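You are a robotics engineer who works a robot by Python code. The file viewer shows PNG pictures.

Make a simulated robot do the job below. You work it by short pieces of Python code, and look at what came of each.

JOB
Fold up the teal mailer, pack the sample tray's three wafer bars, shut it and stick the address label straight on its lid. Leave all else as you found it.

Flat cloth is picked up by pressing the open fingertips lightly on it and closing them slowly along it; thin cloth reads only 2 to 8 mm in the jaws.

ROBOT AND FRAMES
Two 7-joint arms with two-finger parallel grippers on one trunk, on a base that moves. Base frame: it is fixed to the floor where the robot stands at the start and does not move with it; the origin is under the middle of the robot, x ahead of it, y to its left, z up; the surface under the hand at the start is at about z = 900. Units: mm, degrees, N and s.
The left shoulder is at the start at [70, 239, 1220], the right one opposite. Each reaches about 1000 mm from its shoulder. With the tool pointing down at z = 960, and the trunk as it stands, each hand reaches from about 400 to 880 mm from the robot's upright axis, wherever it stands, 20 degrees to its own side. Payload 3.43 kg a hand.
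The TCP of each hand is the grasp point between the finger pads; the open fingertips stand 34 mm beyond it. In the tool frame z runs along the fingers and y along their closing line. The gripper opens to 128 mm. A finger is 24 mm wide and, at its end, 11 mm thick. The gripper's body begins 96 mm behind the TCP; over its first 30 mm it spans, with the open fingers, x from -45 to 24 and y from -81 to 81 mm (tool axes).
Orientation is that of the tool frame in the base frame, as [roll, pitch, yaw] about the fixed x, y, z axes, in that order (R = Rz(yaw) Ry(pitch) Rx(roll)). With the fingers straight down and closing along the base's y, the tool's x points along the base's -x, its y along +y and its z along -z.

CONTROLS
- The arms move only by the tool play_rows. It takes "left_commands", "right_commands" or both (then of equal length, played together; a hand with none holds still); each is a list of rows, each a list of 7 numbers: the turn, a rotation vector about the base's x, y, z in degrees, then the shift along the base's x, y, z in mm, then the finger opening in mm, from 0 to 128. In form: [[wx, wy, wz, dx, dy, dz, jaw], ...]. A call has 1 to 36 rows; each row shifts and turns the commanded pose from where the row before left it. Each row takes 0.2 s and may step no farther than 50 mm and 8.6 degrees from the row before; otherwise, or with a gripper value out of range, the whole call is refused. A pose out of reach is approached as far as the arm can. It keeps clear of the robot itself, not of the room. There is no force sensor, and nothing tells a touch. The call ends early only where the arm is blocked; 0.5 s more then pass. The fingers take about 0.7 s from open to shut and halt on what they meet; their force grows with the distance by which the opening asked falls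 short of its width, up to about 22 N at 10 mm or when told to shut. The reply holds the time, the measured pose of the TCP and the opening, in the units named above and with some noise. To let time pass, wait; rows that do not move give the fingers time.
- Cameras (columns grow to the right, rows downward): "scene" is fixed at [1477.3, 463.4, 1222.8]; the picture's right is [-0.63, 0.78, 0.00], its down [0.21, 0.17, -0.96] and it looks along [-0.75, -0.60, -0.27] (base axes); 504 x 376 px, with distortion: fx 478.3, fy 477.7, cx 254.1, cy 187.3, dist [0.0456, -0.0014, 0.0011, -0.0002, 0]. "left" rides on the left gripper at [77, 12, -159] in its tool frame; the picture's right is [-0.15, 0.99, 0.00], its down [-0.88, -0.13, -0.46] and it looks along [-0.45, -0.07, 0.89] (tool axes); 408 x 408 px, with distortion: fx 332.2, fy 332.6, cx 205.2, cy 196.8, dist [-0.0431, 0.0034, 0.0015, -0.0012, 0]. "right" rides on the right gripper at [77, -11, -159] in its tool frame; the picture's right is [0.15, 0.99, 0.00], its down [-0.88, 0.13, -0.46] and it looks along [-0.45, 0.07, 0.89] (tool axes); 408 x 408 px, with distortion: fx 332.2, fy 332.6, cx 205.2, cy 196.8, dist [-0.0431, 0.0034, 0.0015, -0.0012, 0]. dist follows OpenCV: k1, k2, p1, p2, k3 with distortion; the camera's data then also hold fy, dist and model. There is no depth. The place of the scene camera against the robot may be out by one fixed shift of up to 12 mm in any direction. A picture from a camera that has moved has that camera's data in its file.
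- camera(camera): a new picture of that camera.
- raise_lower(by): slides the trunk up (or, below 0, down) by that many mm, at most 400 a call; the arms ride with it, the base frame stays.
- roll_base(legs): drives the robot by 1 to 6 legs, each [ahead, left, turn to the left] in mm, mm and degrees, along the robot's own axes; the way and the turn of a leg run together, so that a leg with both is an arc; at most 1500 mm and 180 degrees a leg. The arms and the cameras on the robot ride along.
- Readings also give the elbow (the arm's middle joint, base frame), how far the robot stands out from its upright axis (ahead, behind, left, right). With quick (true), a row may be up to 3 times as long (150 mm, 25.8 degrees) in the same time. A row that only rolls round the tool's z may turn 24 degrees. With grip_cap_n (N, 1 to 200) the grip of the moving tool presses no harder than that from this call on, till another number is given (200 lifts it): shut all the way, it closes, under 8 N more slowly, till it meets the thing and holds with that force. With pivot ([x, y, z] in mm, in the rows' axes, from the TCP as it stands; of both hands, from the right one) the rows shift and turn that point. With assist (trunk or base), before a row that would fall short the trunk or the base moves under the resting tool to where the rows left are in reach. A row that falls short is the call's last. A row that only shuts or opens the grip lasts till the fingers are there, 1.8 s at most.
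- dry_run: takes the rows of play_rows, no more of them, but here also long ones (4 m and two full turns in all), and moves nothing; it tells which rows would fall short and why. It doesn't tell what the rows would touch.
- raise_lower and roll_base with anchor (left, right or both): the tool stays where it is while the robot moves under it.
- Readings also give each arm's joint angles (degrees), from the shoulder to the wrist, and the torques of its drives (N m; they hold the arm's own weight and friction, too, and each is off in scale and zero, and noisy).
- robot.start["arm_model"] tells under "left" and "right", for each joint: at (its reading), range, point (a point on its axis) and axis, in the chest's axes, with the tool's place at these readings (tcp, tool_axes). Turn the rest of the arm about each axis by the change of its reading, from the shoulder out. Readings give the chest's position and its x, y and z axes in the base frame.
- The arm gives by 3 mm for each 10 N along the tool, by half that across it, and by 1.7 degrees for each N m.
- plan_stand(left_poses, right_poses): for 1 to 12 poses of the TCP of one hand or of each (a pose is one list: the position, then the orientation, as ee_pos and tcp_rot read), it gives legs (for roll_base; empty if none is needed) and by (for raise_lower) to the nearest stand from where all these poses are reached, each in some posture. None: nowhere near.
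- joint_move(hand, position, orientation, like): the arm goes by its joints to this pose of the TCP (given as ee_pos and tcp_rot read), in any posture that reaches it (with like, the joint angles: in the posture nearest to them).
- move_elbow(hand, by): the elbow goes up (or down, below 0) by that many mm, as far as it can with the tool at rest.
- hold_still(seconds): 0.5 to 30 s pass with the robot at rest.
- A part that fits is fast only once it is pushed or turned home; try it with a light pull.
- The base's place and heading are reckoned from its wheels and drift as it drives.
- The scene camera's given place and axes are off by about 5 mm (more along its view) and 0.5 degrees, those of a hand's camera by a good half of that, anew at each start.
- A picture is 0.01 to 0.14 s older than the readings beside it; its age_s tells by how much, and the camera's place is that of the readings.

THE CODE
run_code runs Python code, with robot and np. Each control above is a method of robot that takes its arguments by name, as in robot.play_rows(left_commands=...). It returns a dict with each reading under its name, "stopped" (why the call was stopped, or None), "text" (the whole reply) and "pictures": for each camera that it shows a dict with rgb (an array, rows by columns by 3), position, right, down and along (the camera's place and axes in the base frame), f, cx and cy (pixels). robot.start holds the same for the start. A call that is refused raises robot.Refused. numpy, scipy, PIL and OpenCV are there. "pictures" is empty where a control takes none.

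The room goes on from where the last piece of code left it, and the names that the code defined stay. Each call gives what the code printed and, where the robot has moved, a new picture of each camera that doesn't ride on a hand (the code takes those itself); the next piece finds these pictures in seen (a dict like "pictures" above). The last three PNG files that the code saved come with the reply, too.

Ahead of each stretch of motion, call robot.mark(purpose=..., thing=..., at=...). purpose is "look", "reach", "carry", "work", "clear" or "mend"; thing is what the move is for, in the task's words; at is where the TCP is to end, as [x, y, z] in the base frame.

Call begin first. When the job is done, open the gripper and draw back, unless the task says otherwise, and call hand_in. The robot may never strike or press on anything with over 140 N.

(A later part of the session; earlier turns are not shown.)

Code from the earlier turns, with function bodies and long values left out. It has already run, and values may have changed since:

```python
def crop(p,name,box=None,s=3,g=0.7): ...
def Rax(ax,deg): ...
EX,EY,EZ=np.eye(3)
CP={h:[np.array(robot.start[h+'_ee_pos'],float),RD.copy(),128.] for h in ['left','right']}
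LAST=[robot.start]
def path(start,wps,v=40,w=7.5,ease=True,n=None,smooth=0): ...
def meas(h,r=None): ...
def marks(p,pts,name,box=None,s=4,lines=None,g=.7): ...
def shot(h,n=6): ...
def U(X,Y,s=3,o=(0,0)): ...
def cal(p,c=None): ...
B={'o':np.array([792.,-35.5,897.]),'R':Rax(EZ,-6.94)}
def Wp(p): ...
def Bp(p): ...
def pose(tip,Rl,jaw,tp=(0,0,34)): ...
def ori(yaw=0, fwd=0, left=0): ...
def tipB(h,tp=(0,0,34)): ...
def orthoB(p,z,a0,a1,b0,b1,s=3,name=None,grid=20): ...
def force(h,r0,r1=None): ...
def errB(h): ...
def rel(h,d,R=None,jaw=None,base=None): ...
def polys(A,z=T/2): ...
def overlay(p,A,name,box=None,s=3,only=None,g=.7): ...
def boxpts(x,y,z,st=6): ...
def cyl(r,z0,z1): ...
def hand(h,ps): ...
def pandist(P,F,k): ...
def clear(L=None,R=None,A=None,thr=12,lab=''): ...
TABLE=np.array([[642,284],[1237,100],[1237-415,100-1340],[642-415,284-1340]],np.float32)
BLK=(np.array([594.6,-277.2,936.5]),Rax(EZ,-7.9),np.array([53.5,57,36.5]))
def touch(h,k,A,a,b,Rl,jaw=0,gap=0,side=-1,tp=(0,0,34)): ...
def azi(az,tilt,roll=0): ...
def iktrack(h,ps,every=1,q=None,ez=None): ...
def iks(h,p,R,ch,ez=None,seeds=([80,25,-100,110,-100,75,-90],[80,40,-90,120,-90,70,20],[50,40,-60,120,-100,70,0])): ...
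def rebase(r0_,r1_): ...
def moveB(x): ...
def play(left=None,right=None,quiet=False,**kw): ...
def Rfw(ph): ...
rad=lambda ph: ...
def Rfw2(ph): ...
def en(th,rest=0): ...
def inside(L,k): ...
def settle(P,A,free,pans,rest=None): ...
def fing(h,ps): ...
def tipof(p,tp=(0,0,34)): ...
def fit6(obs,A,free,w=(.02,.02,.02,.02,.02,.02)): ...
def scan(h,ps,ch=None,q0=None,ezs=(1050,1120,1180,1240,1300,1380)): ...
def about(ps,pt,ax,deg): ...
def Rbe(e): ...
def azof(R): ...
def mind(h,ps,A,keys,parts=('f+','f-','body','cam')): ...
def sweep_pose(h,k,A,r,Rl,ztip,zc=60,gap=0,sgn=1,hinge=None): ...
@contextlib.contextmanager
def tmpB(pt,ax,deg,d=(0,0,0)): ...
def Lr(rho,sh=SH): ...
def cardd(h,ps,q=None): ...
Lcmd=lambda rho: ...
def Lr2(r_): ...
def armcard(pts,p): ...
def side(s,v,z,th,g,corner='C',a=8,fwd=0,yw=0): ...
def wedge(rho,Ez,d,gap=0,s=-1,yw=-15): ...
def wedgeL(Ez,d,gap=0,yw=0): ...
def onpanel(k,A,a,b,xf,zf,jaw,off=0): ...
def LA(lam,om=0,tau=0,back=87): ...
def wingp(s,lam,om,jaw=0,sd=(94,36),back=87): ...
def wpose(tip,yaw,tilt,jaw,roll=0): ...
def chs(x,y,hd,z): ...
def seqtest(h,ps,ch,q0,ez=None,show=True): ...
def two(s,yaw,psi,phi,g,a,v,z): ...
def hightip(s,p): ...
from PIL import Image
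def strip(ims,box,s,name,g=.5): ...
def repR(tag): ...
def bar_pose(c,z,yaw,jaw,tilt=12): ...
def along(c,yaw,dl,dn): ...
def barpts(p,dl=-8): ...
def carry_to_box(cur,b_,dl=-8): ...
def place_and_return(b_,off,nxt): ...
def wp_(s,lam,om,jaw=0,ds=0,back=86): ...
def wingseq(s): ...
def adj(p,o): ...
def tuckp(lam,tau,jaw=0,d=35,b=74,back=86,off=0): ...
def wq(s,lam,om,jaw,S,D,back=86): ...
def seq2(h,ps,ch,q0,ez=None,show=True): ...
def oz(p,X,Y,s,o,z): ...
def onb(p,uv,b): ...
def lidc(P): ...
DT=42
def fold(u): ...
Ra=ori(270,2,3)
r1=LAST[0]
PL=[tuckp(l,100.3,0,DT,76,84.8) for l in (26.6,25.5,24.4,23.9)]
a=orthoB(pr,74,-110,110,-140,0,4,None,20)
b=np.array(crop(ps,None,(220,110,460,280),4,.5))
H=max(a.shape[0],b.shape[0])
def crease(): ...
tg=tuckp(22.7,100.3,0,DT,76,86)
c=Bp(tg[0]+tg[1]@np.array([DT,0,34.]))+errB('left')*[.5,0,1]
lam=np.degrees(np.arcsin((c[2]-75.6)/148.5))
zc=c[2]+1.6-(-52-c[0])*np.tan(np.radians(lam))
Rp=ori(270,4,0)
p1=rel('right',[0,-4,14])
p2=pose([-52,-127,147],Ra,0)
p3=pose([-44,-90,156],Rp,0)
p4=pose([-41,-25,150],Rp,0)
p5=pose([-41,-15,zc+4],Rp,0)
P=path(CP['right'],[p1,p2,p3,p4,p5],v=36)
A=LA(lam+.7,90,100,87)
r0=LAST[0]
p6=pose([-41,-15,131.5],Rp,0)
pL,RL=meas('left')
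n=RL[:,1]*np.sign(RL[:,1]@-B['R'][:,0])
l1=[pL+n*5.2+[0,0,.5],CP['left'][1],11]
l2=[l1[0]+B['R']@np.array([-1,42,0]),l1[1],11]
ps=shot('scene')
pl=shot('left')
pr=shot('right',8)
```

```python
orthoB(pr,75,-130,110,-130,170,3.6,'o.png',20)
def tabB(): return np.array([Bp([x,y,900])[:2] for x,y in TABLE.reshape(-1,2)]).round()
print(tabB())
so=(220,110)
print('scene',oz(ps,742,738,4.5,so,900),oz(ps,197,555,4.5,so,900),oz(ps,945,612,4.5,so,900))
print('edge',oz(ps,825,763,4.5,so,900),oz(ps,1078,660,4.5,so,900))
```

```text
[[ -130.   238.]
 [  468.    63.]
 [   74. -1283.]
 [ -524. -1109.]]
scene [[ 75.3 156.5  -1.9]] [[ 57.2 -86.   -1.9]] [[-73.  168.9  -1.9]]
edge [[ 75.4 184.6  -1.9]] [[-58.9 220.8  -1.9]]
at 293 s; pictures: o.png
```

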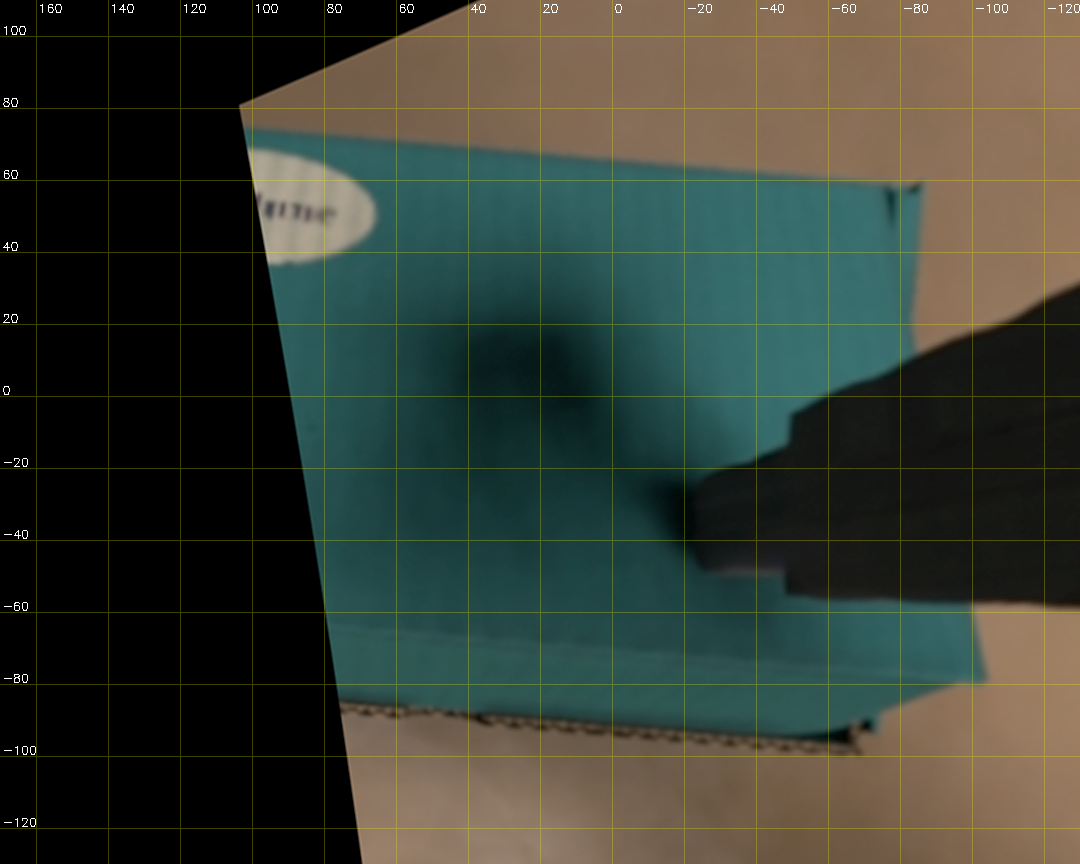

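```python
moveB([-7.5,40.5,-5.1])
print(tipB('right'),tipB('left'))
Ra=ori(270,2,3)
q1=rel('right',[0,-20,12]);q2=pose([-52,-125,148],Ra,0);q3=pose([-55,-130,125],Ra,0);q4=pose([-56,-126,88],Ra,0);q5=pose([-56,-125,82],Ra,0)
P=path(CP['right'],[q1,q2,q3,q4,q5],v=36)
A=LA(22.5,90,99,88)
print([int(mind('right',p,A,['lid','tuck','wingR'])) for p in P])
robot.mark(purpose='mend',thing='hold the mailer by its right wall to free the left finger',at=q5[0].round().tolist())
play(right=P); print(tipB('right'))
pr=shot('right',8)
crop(pr,'r.png',(100,20,408,230),4,.5)
orthoB(pr,76,-110,110,-160,-20,4,'o.png',10)
```

```text
B [761.   85.  901.9] -5.99
[-29.4 -60.5 130.6] [-72.7  72.3  95.1]
[12, 12, 6, 4, 2]
left pos [697.2 198.5 997.6] err [-1.4  0.5  0.8] rot err [-0.2 -0.1  0. ] gap 10.9 q [ 45  35 -52  58 -31  75 -91] elbow [ 379  505 1092]
right pos [ 689.6  -35.5 1017.9] err [-1.3 -0.4  0.1] rot err [-0.3  0.2 -0.2] gap 0.0 q [ 100   15 -121   83  -76   61  -24] elbow [ 488 -294 1397]
clock 294.3 stopped None chest [23.8, 53.5, 1334.6]
[ -57.3 -125.7   82.1]
at 294 s; pictures: scene, r.png, o.png
```

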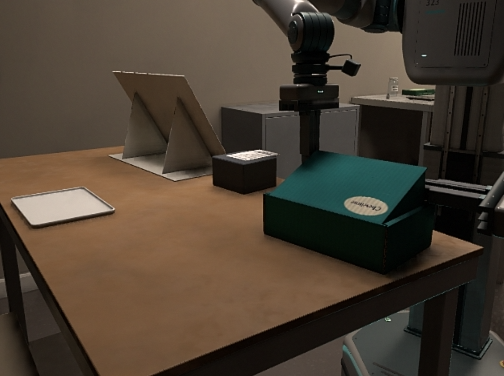

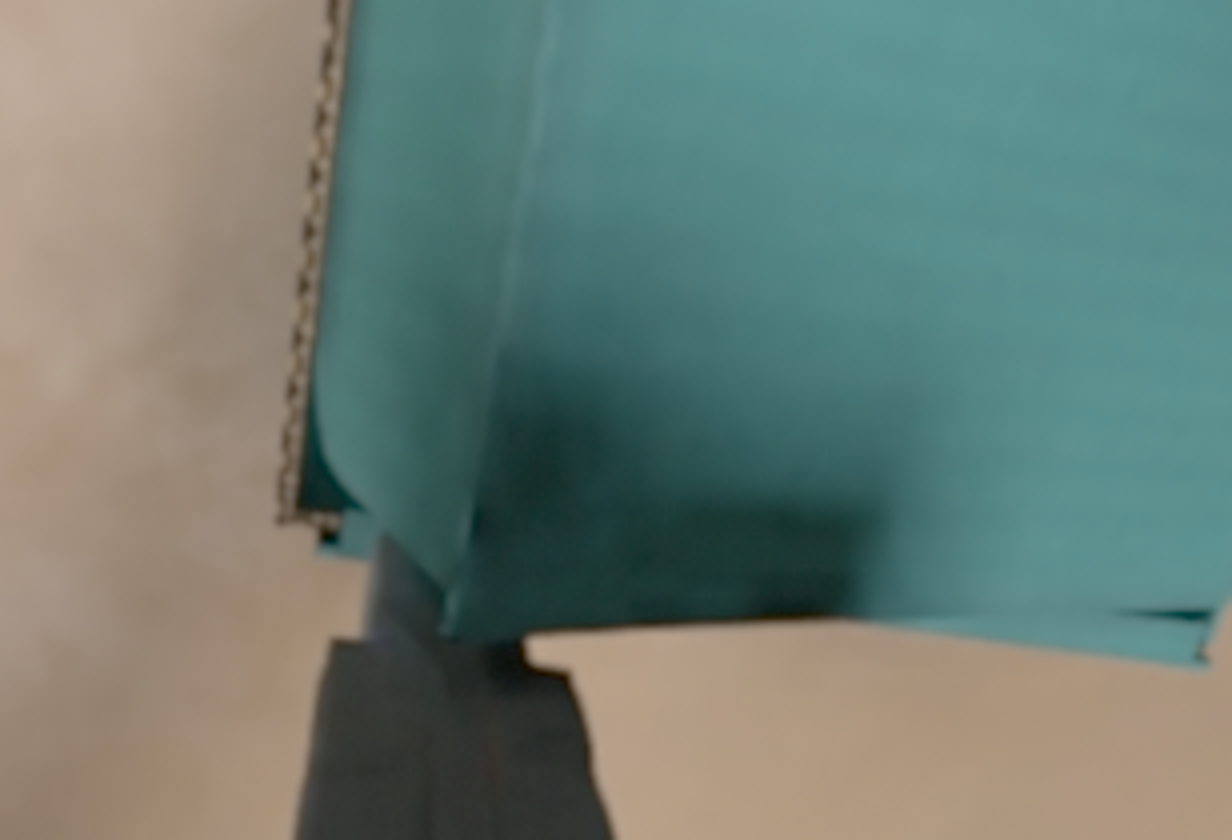

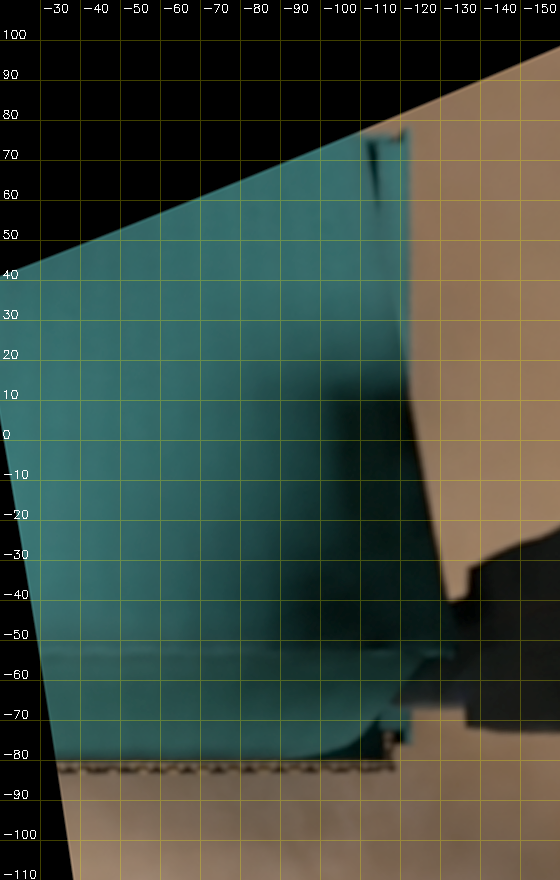

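```python
r0=LAST[0]
q6=pose([-56,-125.5,71.5],Ra,0)
play(right=[pose([-56,-125.3,76],Ra,0),q6],quiet=True); print(tipB('right'),force('right',r0))
l0=CP['left']; piv=[-66,107,95]
la=about(l0,piv,EZ,-3); lb=about(l0,piv,EZ,-5)
la=rel('left',[0,3,0],base=la); lb=rel('left',[0,10,0.5],base=lb); lc=rel('left',[0,12,0],base=lb)
robot.mark(purpose='clear',thing='tuck flap of the mailer lid',at=(lc[0]+B['R'][:,1]*25).round().tolist())
r1=LAST[0]
play(left=[la,lb,lc]); print(tipB('right'),tipB('left'),force('left',r1))
ps=shot('scene');pl=shot('left');pr=shot('right',8)
crop(pr,'r.png',(100,20,408,230),4,.5)
crop(pl,'l.png',(0,20,300,290),4,.45)
```

```text
[ -57.2 -124.5   76.3] [-1.8 -0.5 -4.9]
left pos [699.8 220.8 997.2] err [-1.1  0.2 -0.1] rot err [-0.3  0.   0. ] gap 10.9 q [ 48  33 -53  48 -31  86 -92] elbow [ 396  488 1100]
right pos [ 689.9  -36.5 1006.4] err [-0.9 -0.9 -0.9] rot err [-0.4  0.2 -0.2] gap 0.0 q [ 100   15 -121   83  -77   60  -24] elbow [ 491 -295 1390]
clock 296.1 stopped None chest [24.3, 54.0, 1334.4]
[ -56.9 -126.7   70.6] [-74.9  94.6  95.5] [1.4 0.4 2.1]
at 296 s; pictures: scene, r.png, l.png
```

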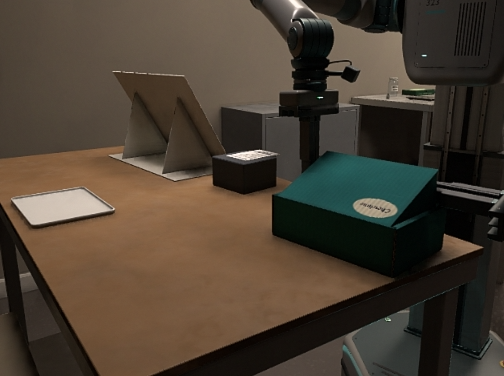

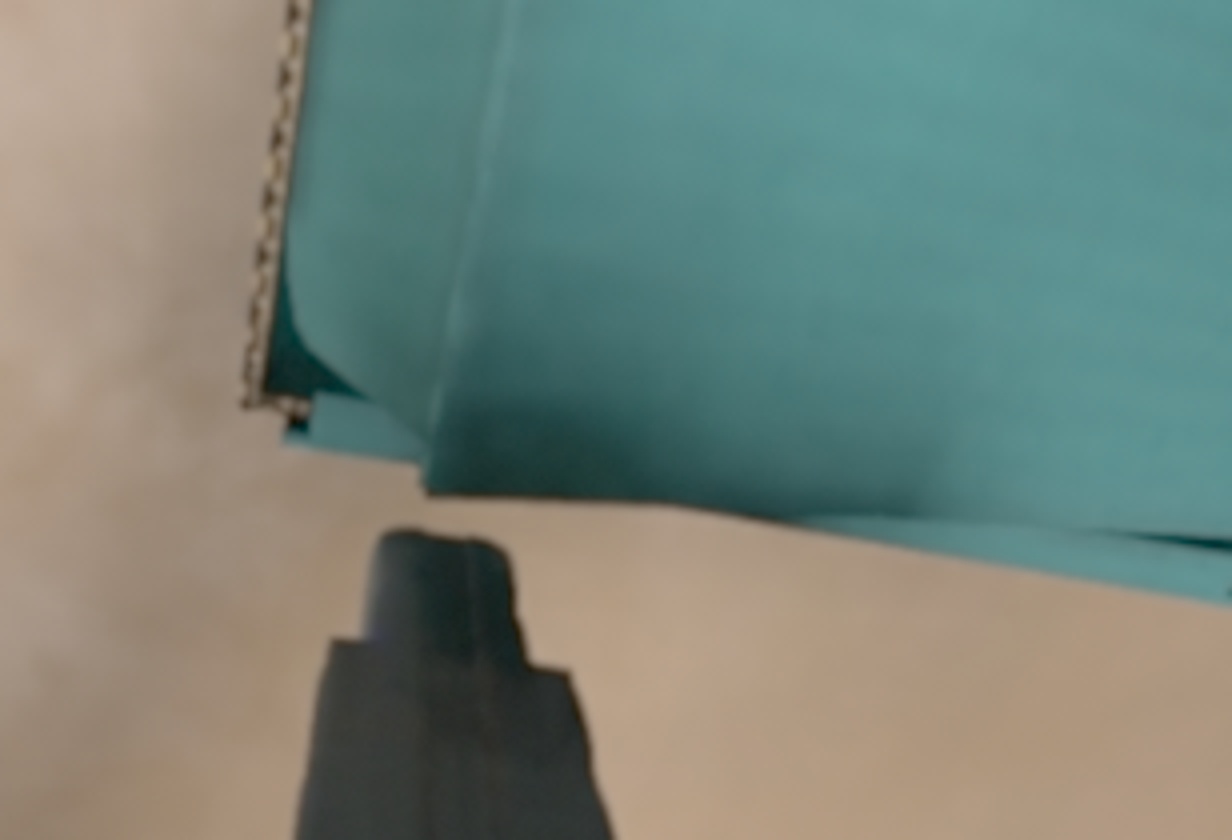

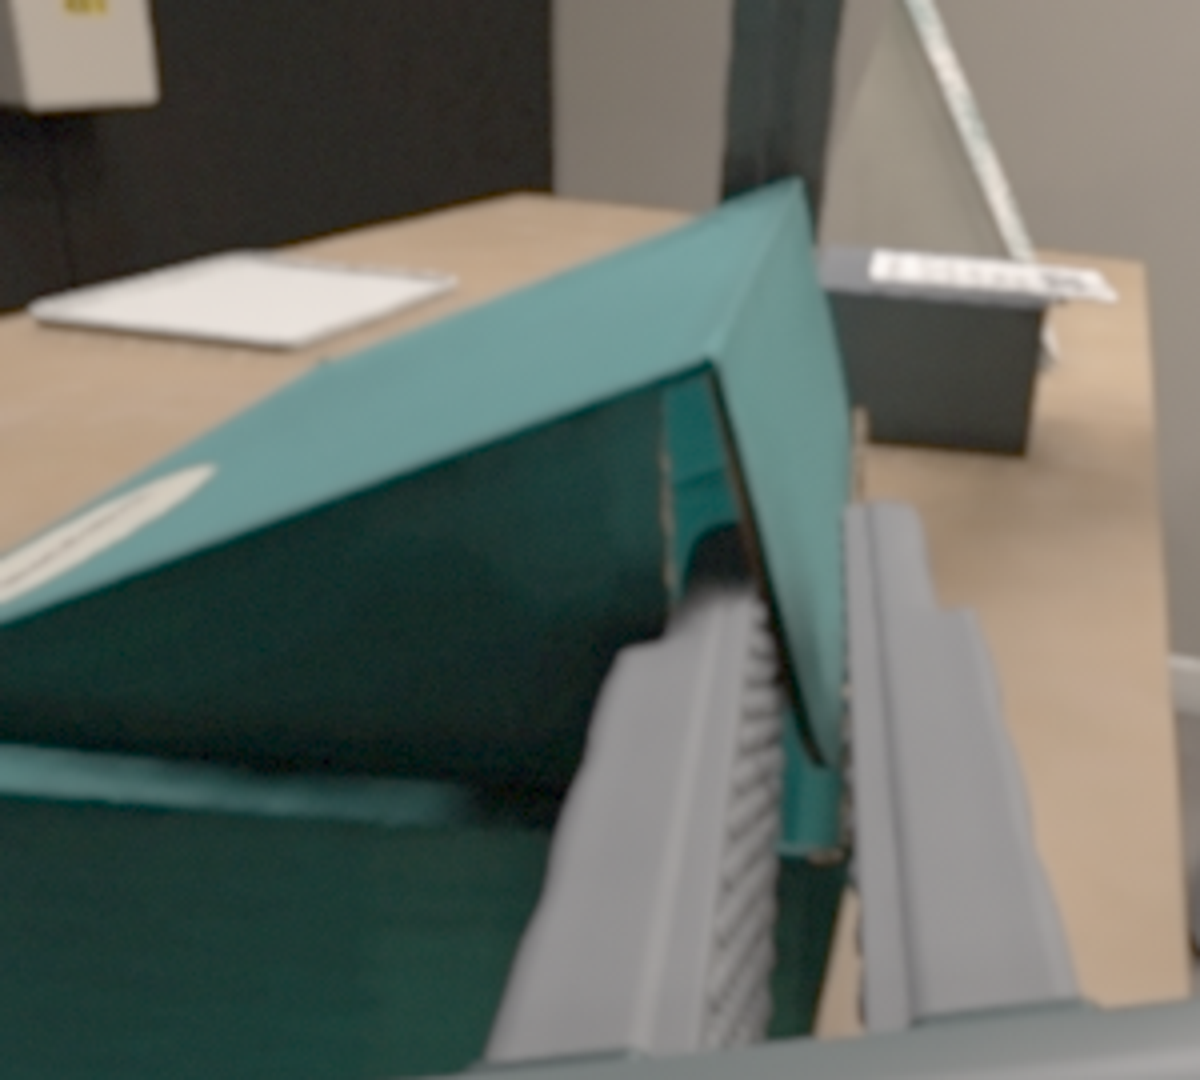

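```python
Bold=dict(o=B['o'].copy(),R=B['R'].copy())
# present box frame, then the frame wanted
moveB([-2.5,22,-2.4]); Bnow=dict(o=B['o'].copy(),R=B['R'].copy())
print('left tip in box',tipB('left'))
lt=tipB('left'); Rrel=B['R'].T@meas('left')[1]; print(np.degrees(np.arctan2(Rrel[0,2],-Rrel[1,2])))
Rrel=Rax(EZ,-np.degrees(np.arctan2(Rrel[0,2],-Rrel[1,2])))@Rrel
up1=rel('right',[0,-3,35]);up2=rel('right',[0,5,92])
B['o']=np.array([762.,38.,901.9]);B['R']=Rax(EZ,-1.0)
lg=pose([lt[0]+1.6,lt[1],lt[2]],Rrel,30); n=lg[1][:,1]*np.sign(lg[1][:,1]@-B['R'][:,0]); lg[0]=lg[0]+n*9.5
Rs=ori(270,12,5)
s0=pose([-44,40,165],ori(270,9,4),0); s1=pose([-44,128,150],Rs,0)
PRr=path(CP['right'],[up1,up2,s0,s1],v=42,smooth=1)
PLl=[CP['left']]*2+path(CP['left'],[lg],n=7)
print(len(PRr)); A=LA(22.5,90,99,88)
clear(lg,s1,A,0); clear(lg,pose([-44,124,116],Rs,0),A,8); iktrack('right',PRr,4); iktrack('left',PLl,4)
```

```text
B [760.8 107.2 901.9] -8.39
left tip in box [-75.4  69.6  95.5]
2.513829694000387
8
 hands:42
 l.f--tuck:0 l.f--fearL:5 l.f--outL:3 l.f--spineL:2 l.f--inL:3 l.f--wingL:0 r.f+-lid:1 r.f+-wingL:0 r.f--lid:1 r.f--tuck:5 r.f--wingL:0 hands:9
r 0 e0 [ 101   16 -119   83  -76   62  -26] [ 491 -295 1399]
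r 4 e0 [ 104    7 -114   78  -77   65  -24] [ 498 -225 1426]
r 7 e0 [ 101   -5 -112   68  -80   64  -20] [ 501 -139 1404]
l 0 e0 [ 49  32 -54  47 -31  86 -93] [ 405  485 1101]
l 4 e0 [ 46  33 -53  56 -31  77 -91] [ 390  493 1090]
l 8 e0 [ 43  34 -53  66 -32  66 -89] [ 377  495 1076]
at 296 s; pictures: none, as the robot has not moved
```

```python
PRr=path(CP['right'],[up1,up2,s0,s1],v=34)
PLl=[CP['left']]*3+path(CP['left'],[lg],n=7)
Bn=dict(o=B['o'].copy(),R=B['R'].copy()); B.update(Bnow)
print([int(mind('right',p,A,['lid','tuck','wingR','outR'])) for p in PRr]); B.update(Bn)
print([int(mind('right',p,A,['lid','tuck','wingR','outR'])) for p in PRr])
robot.mark(purpose='mend',thing='push the mailer back from the table edge',at=lg[0].round().tolist())
play(left=PLl,right=PRr)
ps=shot('scene');pl=shot('left');pr=shot('right',8)
overlay(pr,A,'r.png',None,2.4,['lid','tuck','back','front','outL'],.5)
overlay(pl,A,'l.png',(0,20,300,290),4,['lid','tuck','front','outL'],.45)
overlay(ps,A,'s.png',(220,80,504,290),4,['lid','back','outL'],.5)
```

```text
[21, 27, 31, 30, 29, 30, 29, 22, 16, 13]
[0, 0, 18, 30, 29, 29, 27, 22, 16, 15]
left pos [680.2 142.5 999.7] err [-0.5 -0.5  0.5] rot err [-0.1 -0.   0.2] gap 29.7 q [ 42  34 -52  66 -33  66 -88] elbow [ 368  496 1075]
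right pos [ 710.7  161.9 1085.5] err [-2.4 -2.   0.5] rot err [ 0.   0.3 -0.2] gap 0.0 q [ 103   -5 -115   70  -78   62  -20] elbow [ 497 -141 1419]
clock 299.4 stopped None chest [24.2, 54.1, 1338.0]
at 299 s; pictures: scene, r.png, l.png, s.png
```

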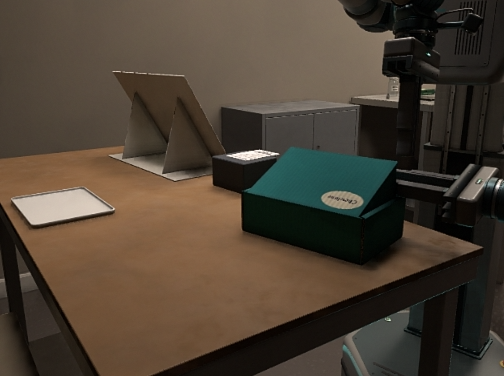

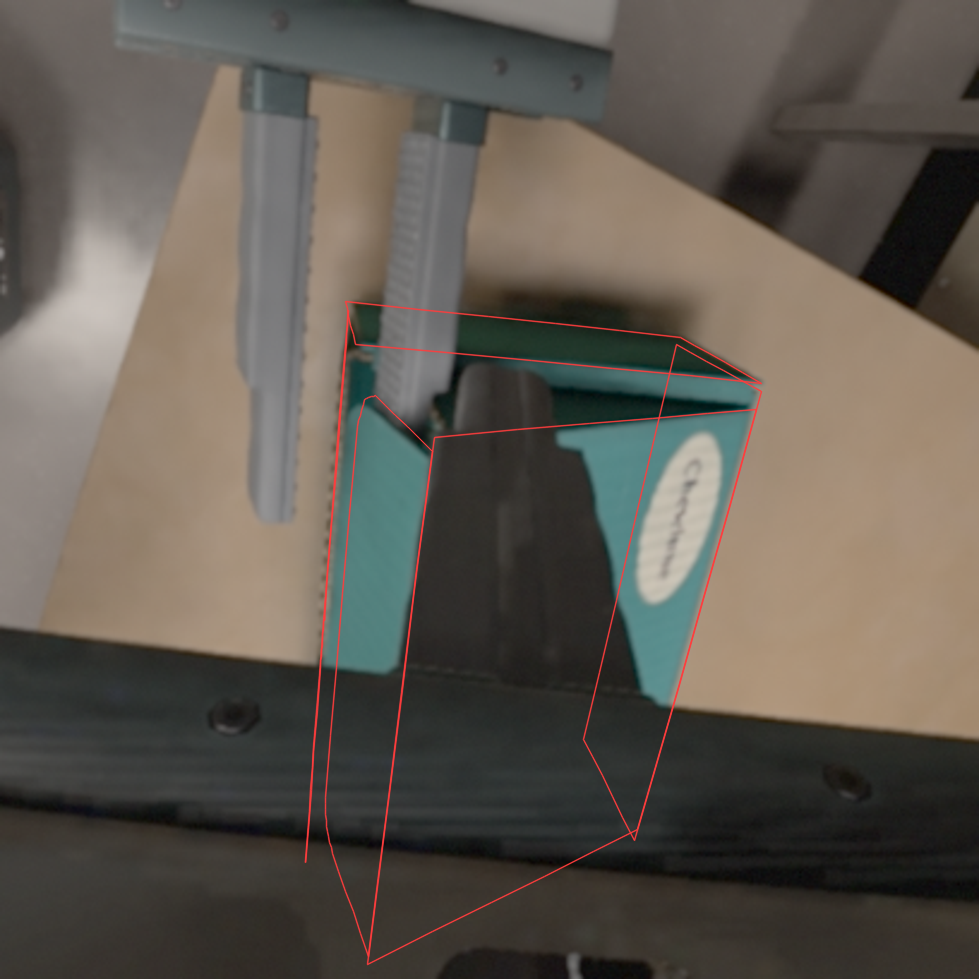

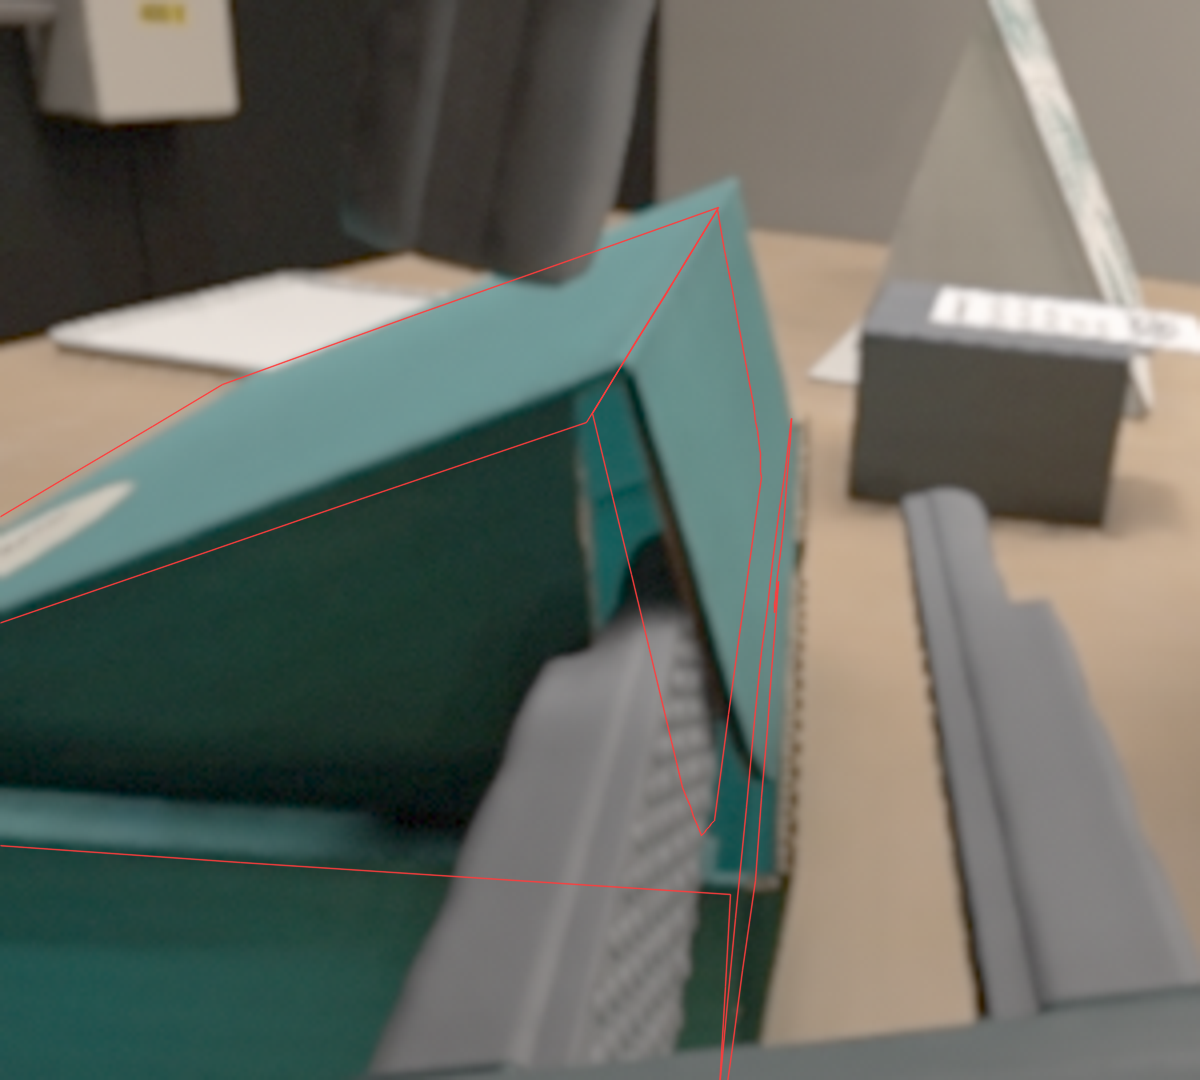

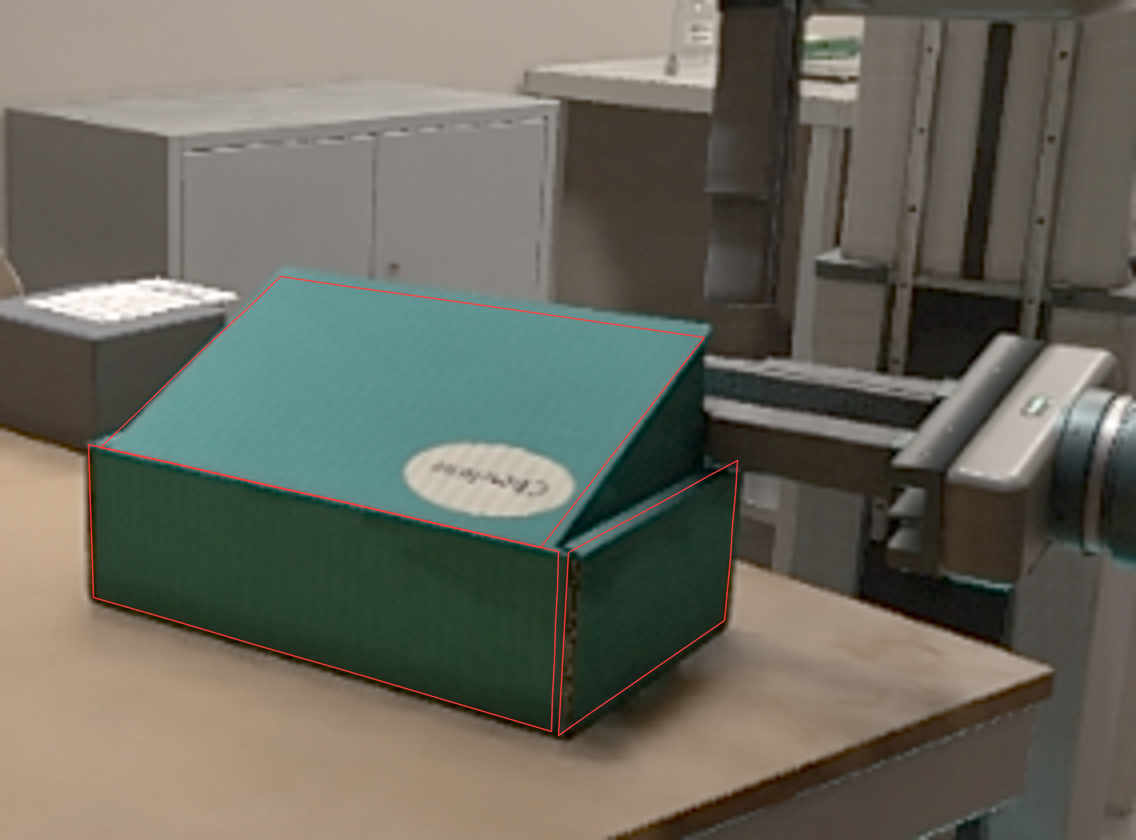

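```python
s2=pose([-42,129,117],Rs,0)
robot.mark(purpose='mend',thing='stop the mailer lid while the left finger slides out',at=s2[0].round().tolist())
l0=rel('left',[0,0,-2.2])
play(right=path(CP['right'],[s2],v=20),left=[l0],quiet=True)
print(tipB('right'),tipB('left'))
piv=[-60,107,100]
la=about(l0,piv,EZ,5);lb=about(l0,piv,EZ,10)
ax=-lb[1][:,2]
lb=[lb[0]+ax*3,lb[1],30]; lc=[lb[0]+ax*10,lb[1],30]; ld=[lc[0]+ax*14,lb[1],30]
r1=LAST[0]
play(left=[la,lb,lc,ld]); print(tipB('right'),tipB('left'),force('left',r1),force('right',r1))
ps=shot('scene');pl=shot('left');pr=shot('right',8)
overlay(pr,A,'r.png',None,2.4,['lid','front','outL'],.5)
crop(pl,'l.png',(0,20,300,290),4,.45)
```

```text
[-43.8 127.7 118.3] [-84.9  69.2  95.7]
left pos [676.3 165.4 996.2] err [-1.1 -0.3 -0.7] rot err [-0.3 -0.1 -0.2] gap 29.4 q [ 36  38 -48  76 -32  54 -89] elbow [ 329  526 1066]
right pos [ 713.1  163.6 1053.2] err [-2.1 -1.3  1.2] rot err [-0.1  0.2 -0.1] gap 0.0 q [ 101   -6 -118   68  -78   59  -20] elbow [ 500 -131 1400]
clock 301.8 stopped None chest [23.3, 54.2, 1339.4]
[-44.2 127.6 118.1] [-82.1  92.4  94.6] [-2.3  4.6  2. ] [-0.6 -0.7  1.2]
at 302 s; pictures: scene, r.png, l.png
```

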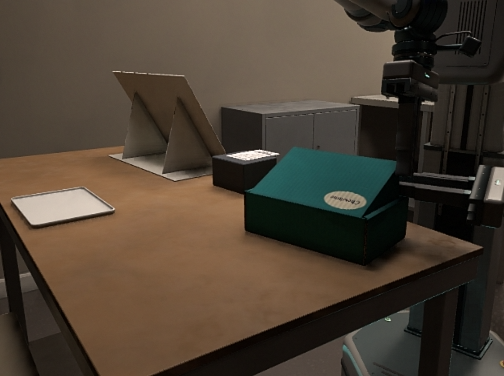

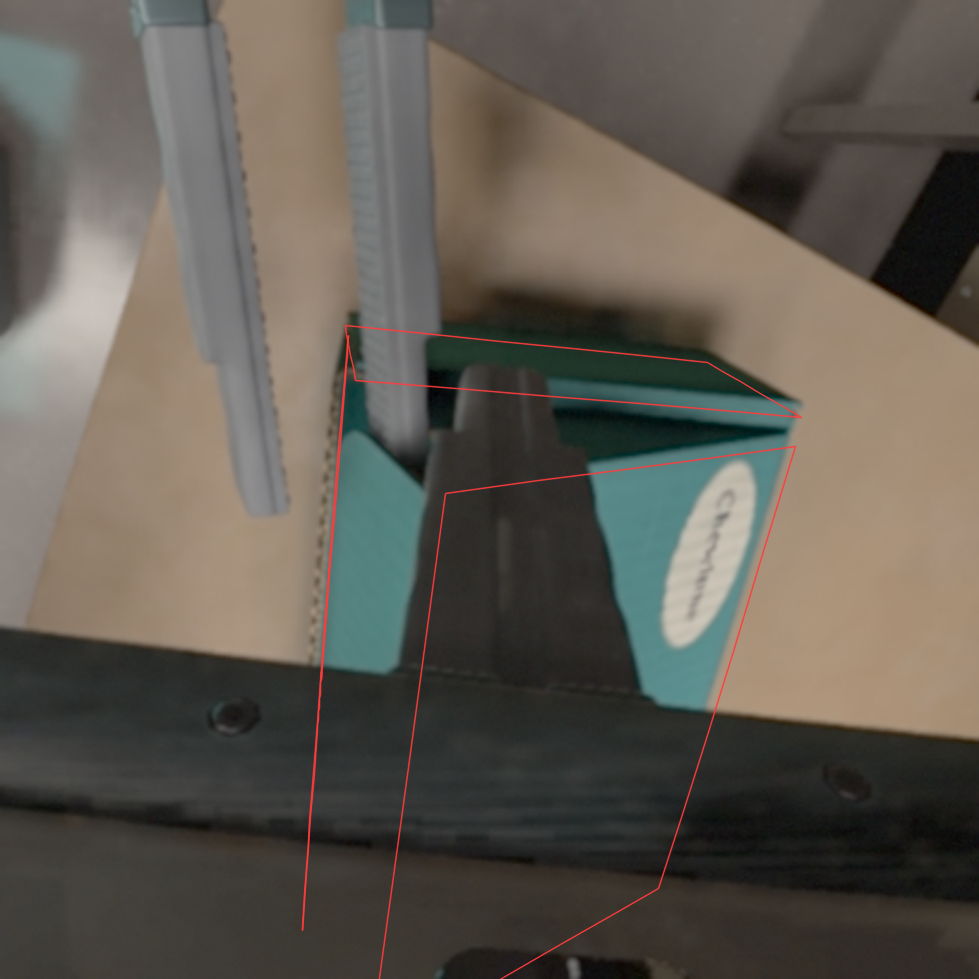

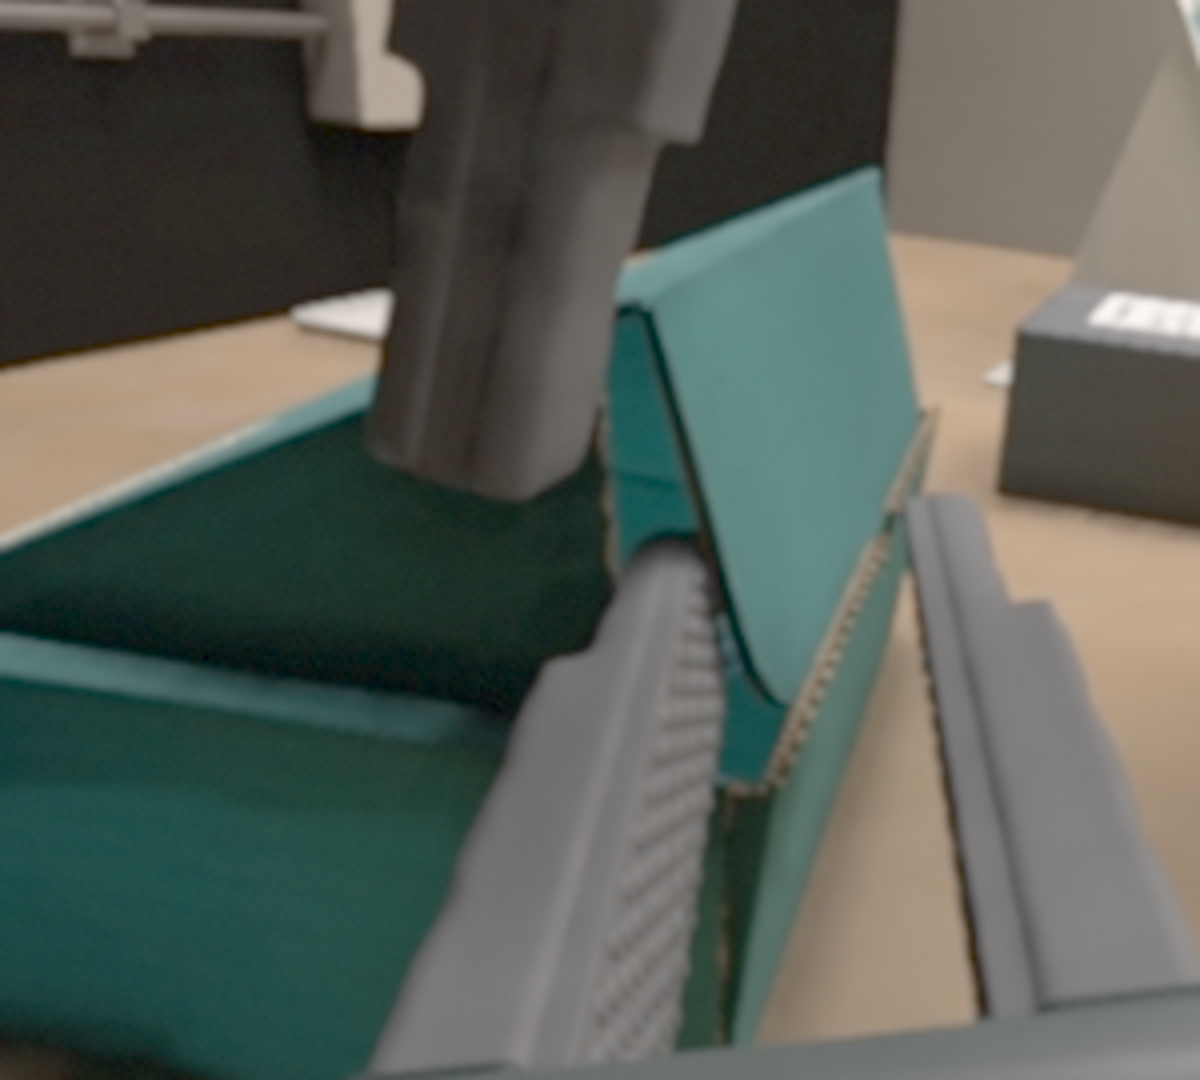

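```python
le=[CP['left'][0]+ax*42,CP['left'][1],30]
robot.mark(purpose='clear',thing='tuck flap of the mailer lid',at=le[0].round().tolist())
play(left=path(CP['left'],[le],v=18)[:-1],quiet=True)
moveB([-3,5,-0.8])
u1=rel('right',[0,3,30]);u2=pose([-42,100,154],Rs,0);u3=pose([-40,15,152],ori(270,10,1),0);u4=pose([-40,0,141],ori(270,10,0),0)
P=path(CP['right'],[u1,u2,u3,u4],v=36)
A=LA(24.5,90,99,89);print([int(mind('right',p,A,['lid','tuck','wingL'])) for p in P])
robot.mark(purpose='reach',thing='top of the mailer lid',at=u4[0].round().tolist())
play(left=[le],right=P)
print(tipB('right'),tipB('left'))
ps=shot('scene');pl=shot('left');pr=shot('right',8)
overlay(pr,A,'r.png',None,2.4,['lid','front','outL','outR'],.5)
crop(pl,'l.png',(0,20,300,290),4,.45)
```

```text
B [759.1  43.1 901.9] -1.8
[1, 11, 13, 13, 11, 3]
left pos [668.2 209.2 994.6] err [-2.6  2.  -2.1] rot err [-0.2 -0.1  0.1] gap 29.4 q [ 35  42 -48  76 -29  58 -90] elbow [ 316  550 1077]
right pos [ 709.1   42.8 1078.2] err [-4.1 -1.7  1.8] rot err [ 0.1 -0.1  0.1] gap 0.0 q [ 106    6 -120   80  -78   62  -21] elbow [ 494 -222 1440]
clock 304.5 stopped None chest [23.9, 54.1, 1335.7]
[-44.   -1.8 142.8] [-89.7 129.8  93. ]
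at 305 s; pictures: scene, r.png, l.png
```

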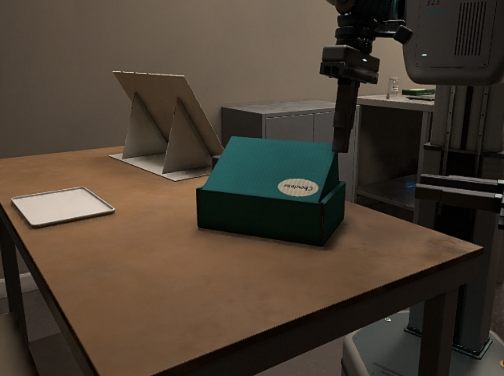

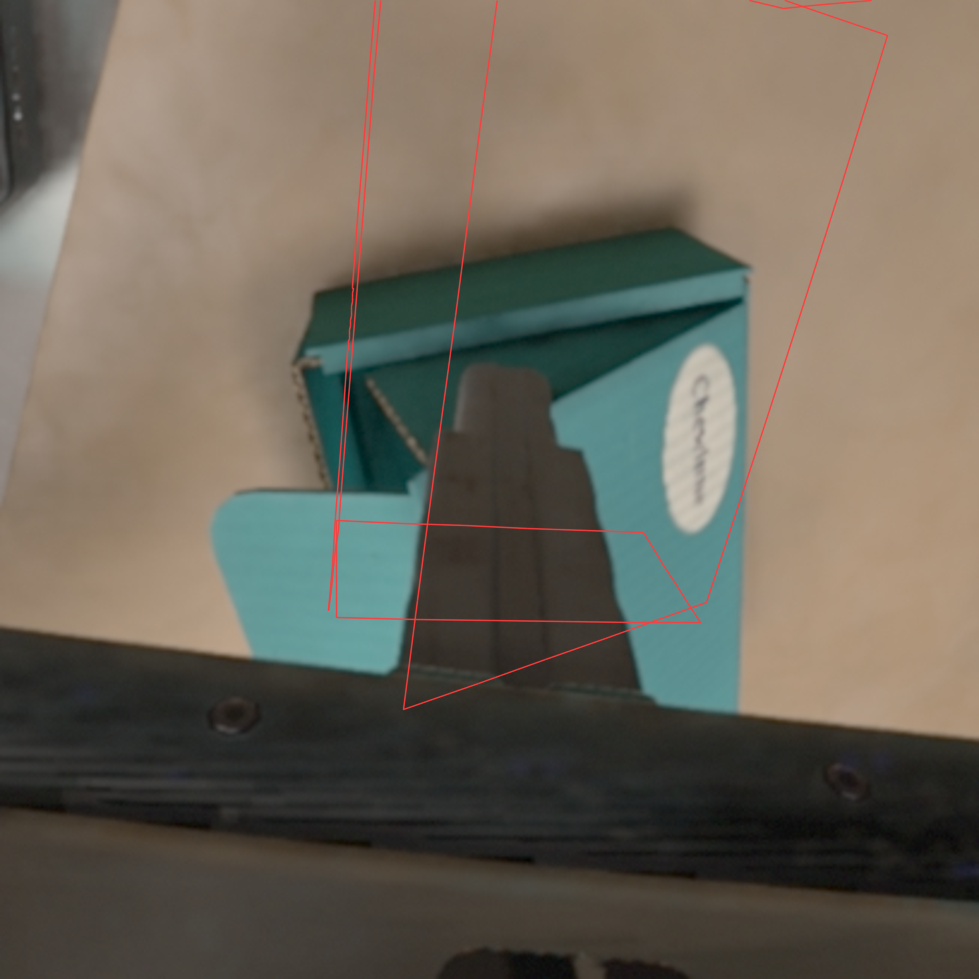

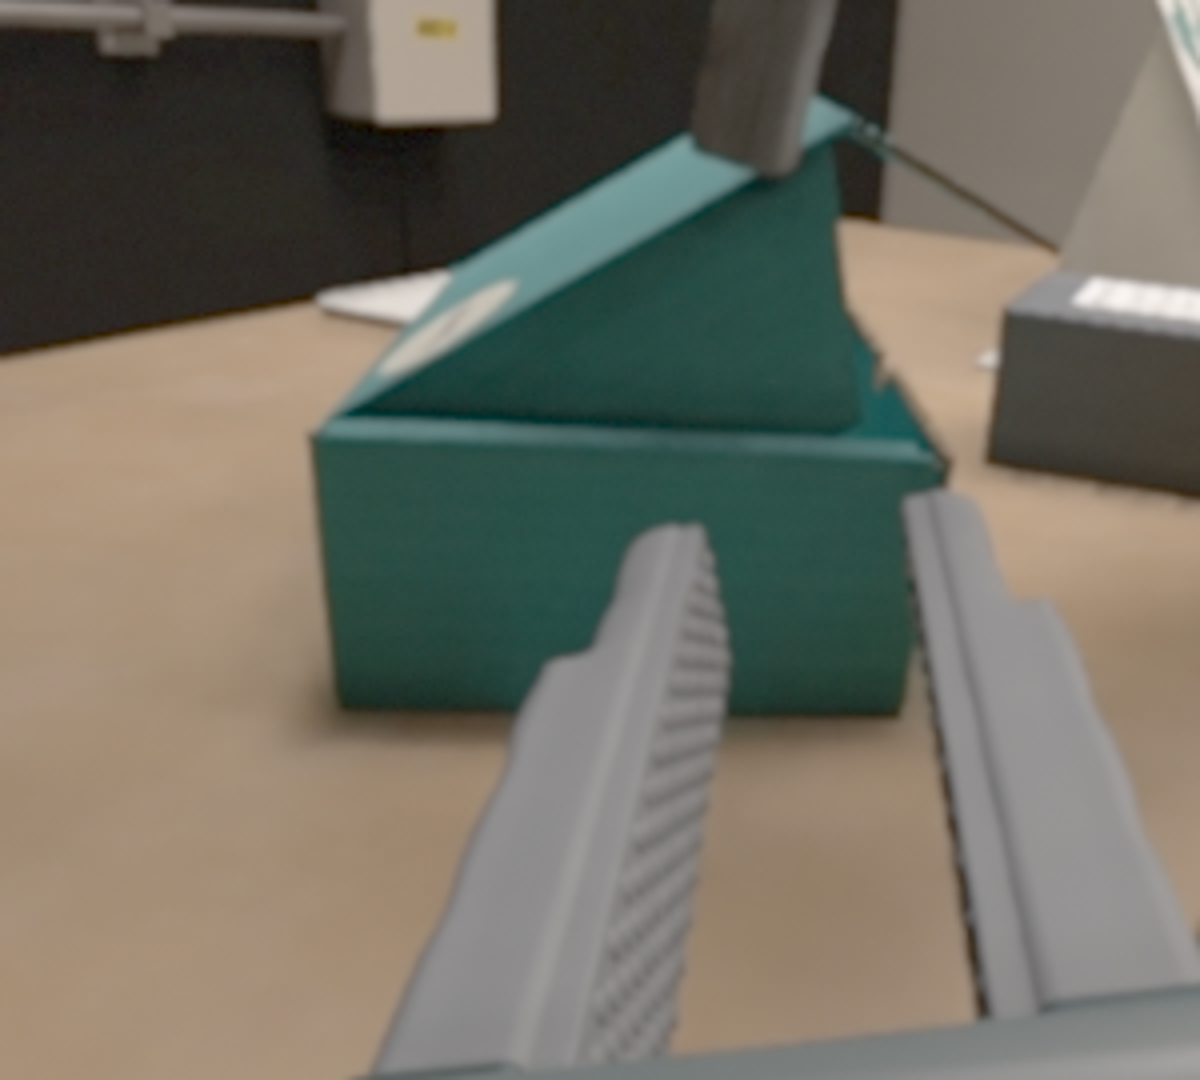

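```python
obs=[]
def R_(X,Y): return U(X,Y,2.4,(0,0))
def L_(X,Y): return U(X,Y,4,(0,20))
obs=[(pr,'outL',78,194.5,R_(749,268)),(pr,'outL',-78,194.5,R_(300,349)),(pr,'base',78,120.3,R_(674,228)),(pr,'base',-78,120.3,R_(314,293)),
(pr,'lid',299.3,109.5,R_(410,484)),(pr,'lid',150.8,109.5,R_(743,299)),(pr,'front',-150.8,116.8,R_(294,364)),(pr,'tuck',351.3,105,R_(238,492)),
(pl,'base',78,120.3,L_(340,710)),(pl,'base',-78,120.3,L_(900,714)),(pl,'outL',78,194.5,L_(313,435)),(pl,'lid',299.3,109.5,L_(858,124)),(pl,'lid',299.3,-109.5,L_(818,95)),(pl,'front',-150.8,116.8,L_(946,470))]
moveB([20,-125,15])
x=fit6(obs,LA(33,90,58,89),['front','back','lid','tuck'],w=(.01,.01,.3,1,1,.01))
crop(ps,'s.png',(120,90,400,280),4,.5)
```

```text
B [775.2 -82.5 901.9] 13.2
shift [-3.5 20.  -2.7] rpy [ 0.7 -0.3  0.8] {'front': 86.4, 'back': 91.1, 'lid': 56.6, 'tuck': 57.7} res [-0.6  3.1 -0.2  1.1 -1.3  0.9 -2.8 -1.4 -2.  -1.3 -1.6  3.1 -0.7 -0.3 -1.9 -1.9 -3.5 -0.7  0.7  2.7 -2.9 -0.3 -2.4 -1.1 -7.6 -0.3 -0.7 -1.8]
at 305 s; pictures: s.png
```

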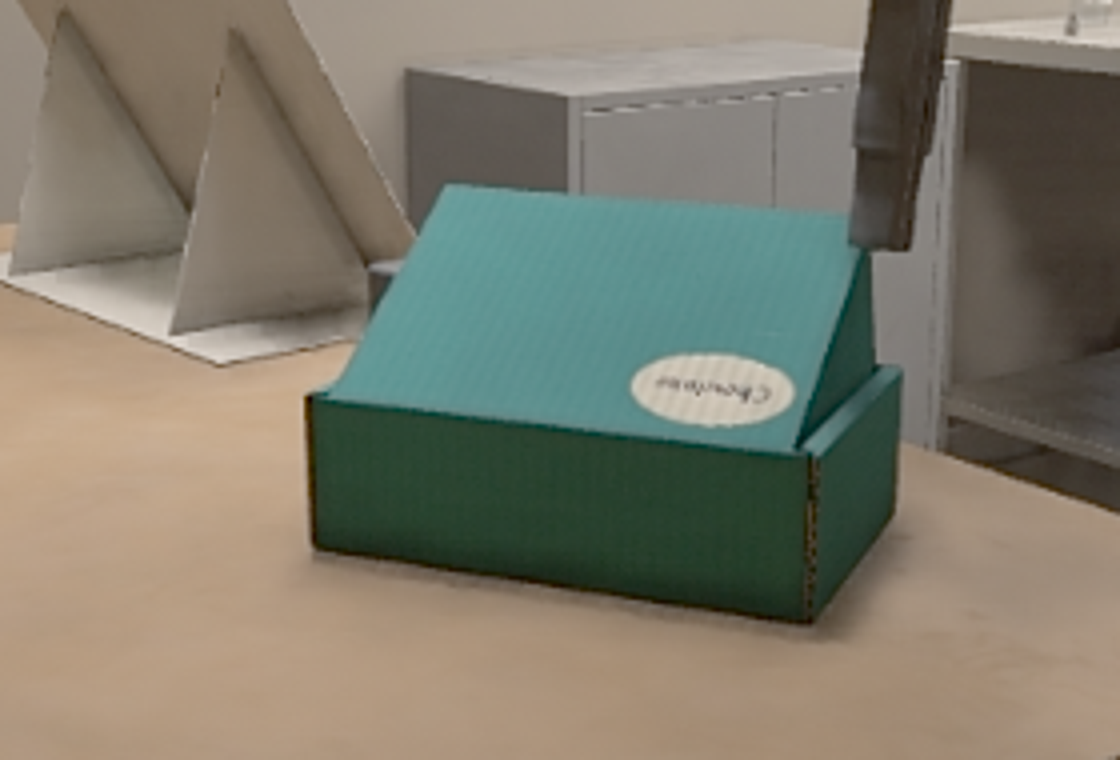

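```python
moveB([-3.2,19,0.8]); B['o'][2]=901.5
A=LA(32.3,90,57.7,91)
overlay(pr,A,'r.png',None,2.4,['lid','tuck','front','outL','wingL','back'],.5)
c,Rb,hb=BLK; print(BLK)
ls=[np.array([c+Rb@(np.array(v)*hb) for v in loop]) for loop in([(1,1,1),(1,-1,1),(-1,-1,1),(-1,1,1),(1,1,1)],[(1,1,1),(1,1,-1),(-1,1,-1),(-1,1,1)])]
ls+=[np.array([Wp(x) for x in np.vstack([v,v[:1]])]) for k,v in polys(A).items() if k in['lid','tuck','front','outL','wingL']]
marks(cal(pl),None,'l.png',(40,20,408,240),3.4,ls,.45)
print(tipB('right'),tipB('left'))
```

```text
B [767.7 -64.7 901.9] 14.0
(array([ 594.6, -277.2,  936.5]), array([[ 1. ,  0.1,  0. ],
       [-0.1,  1. ,  0. ],
       [ 0. ,  0. ,  1. ]]), array([53.5, 57. , 36.5]))
[-25.1 117.  143.2] [-33.2 256.   93.4]
at 305 s; pictures: r.png, l.png
```

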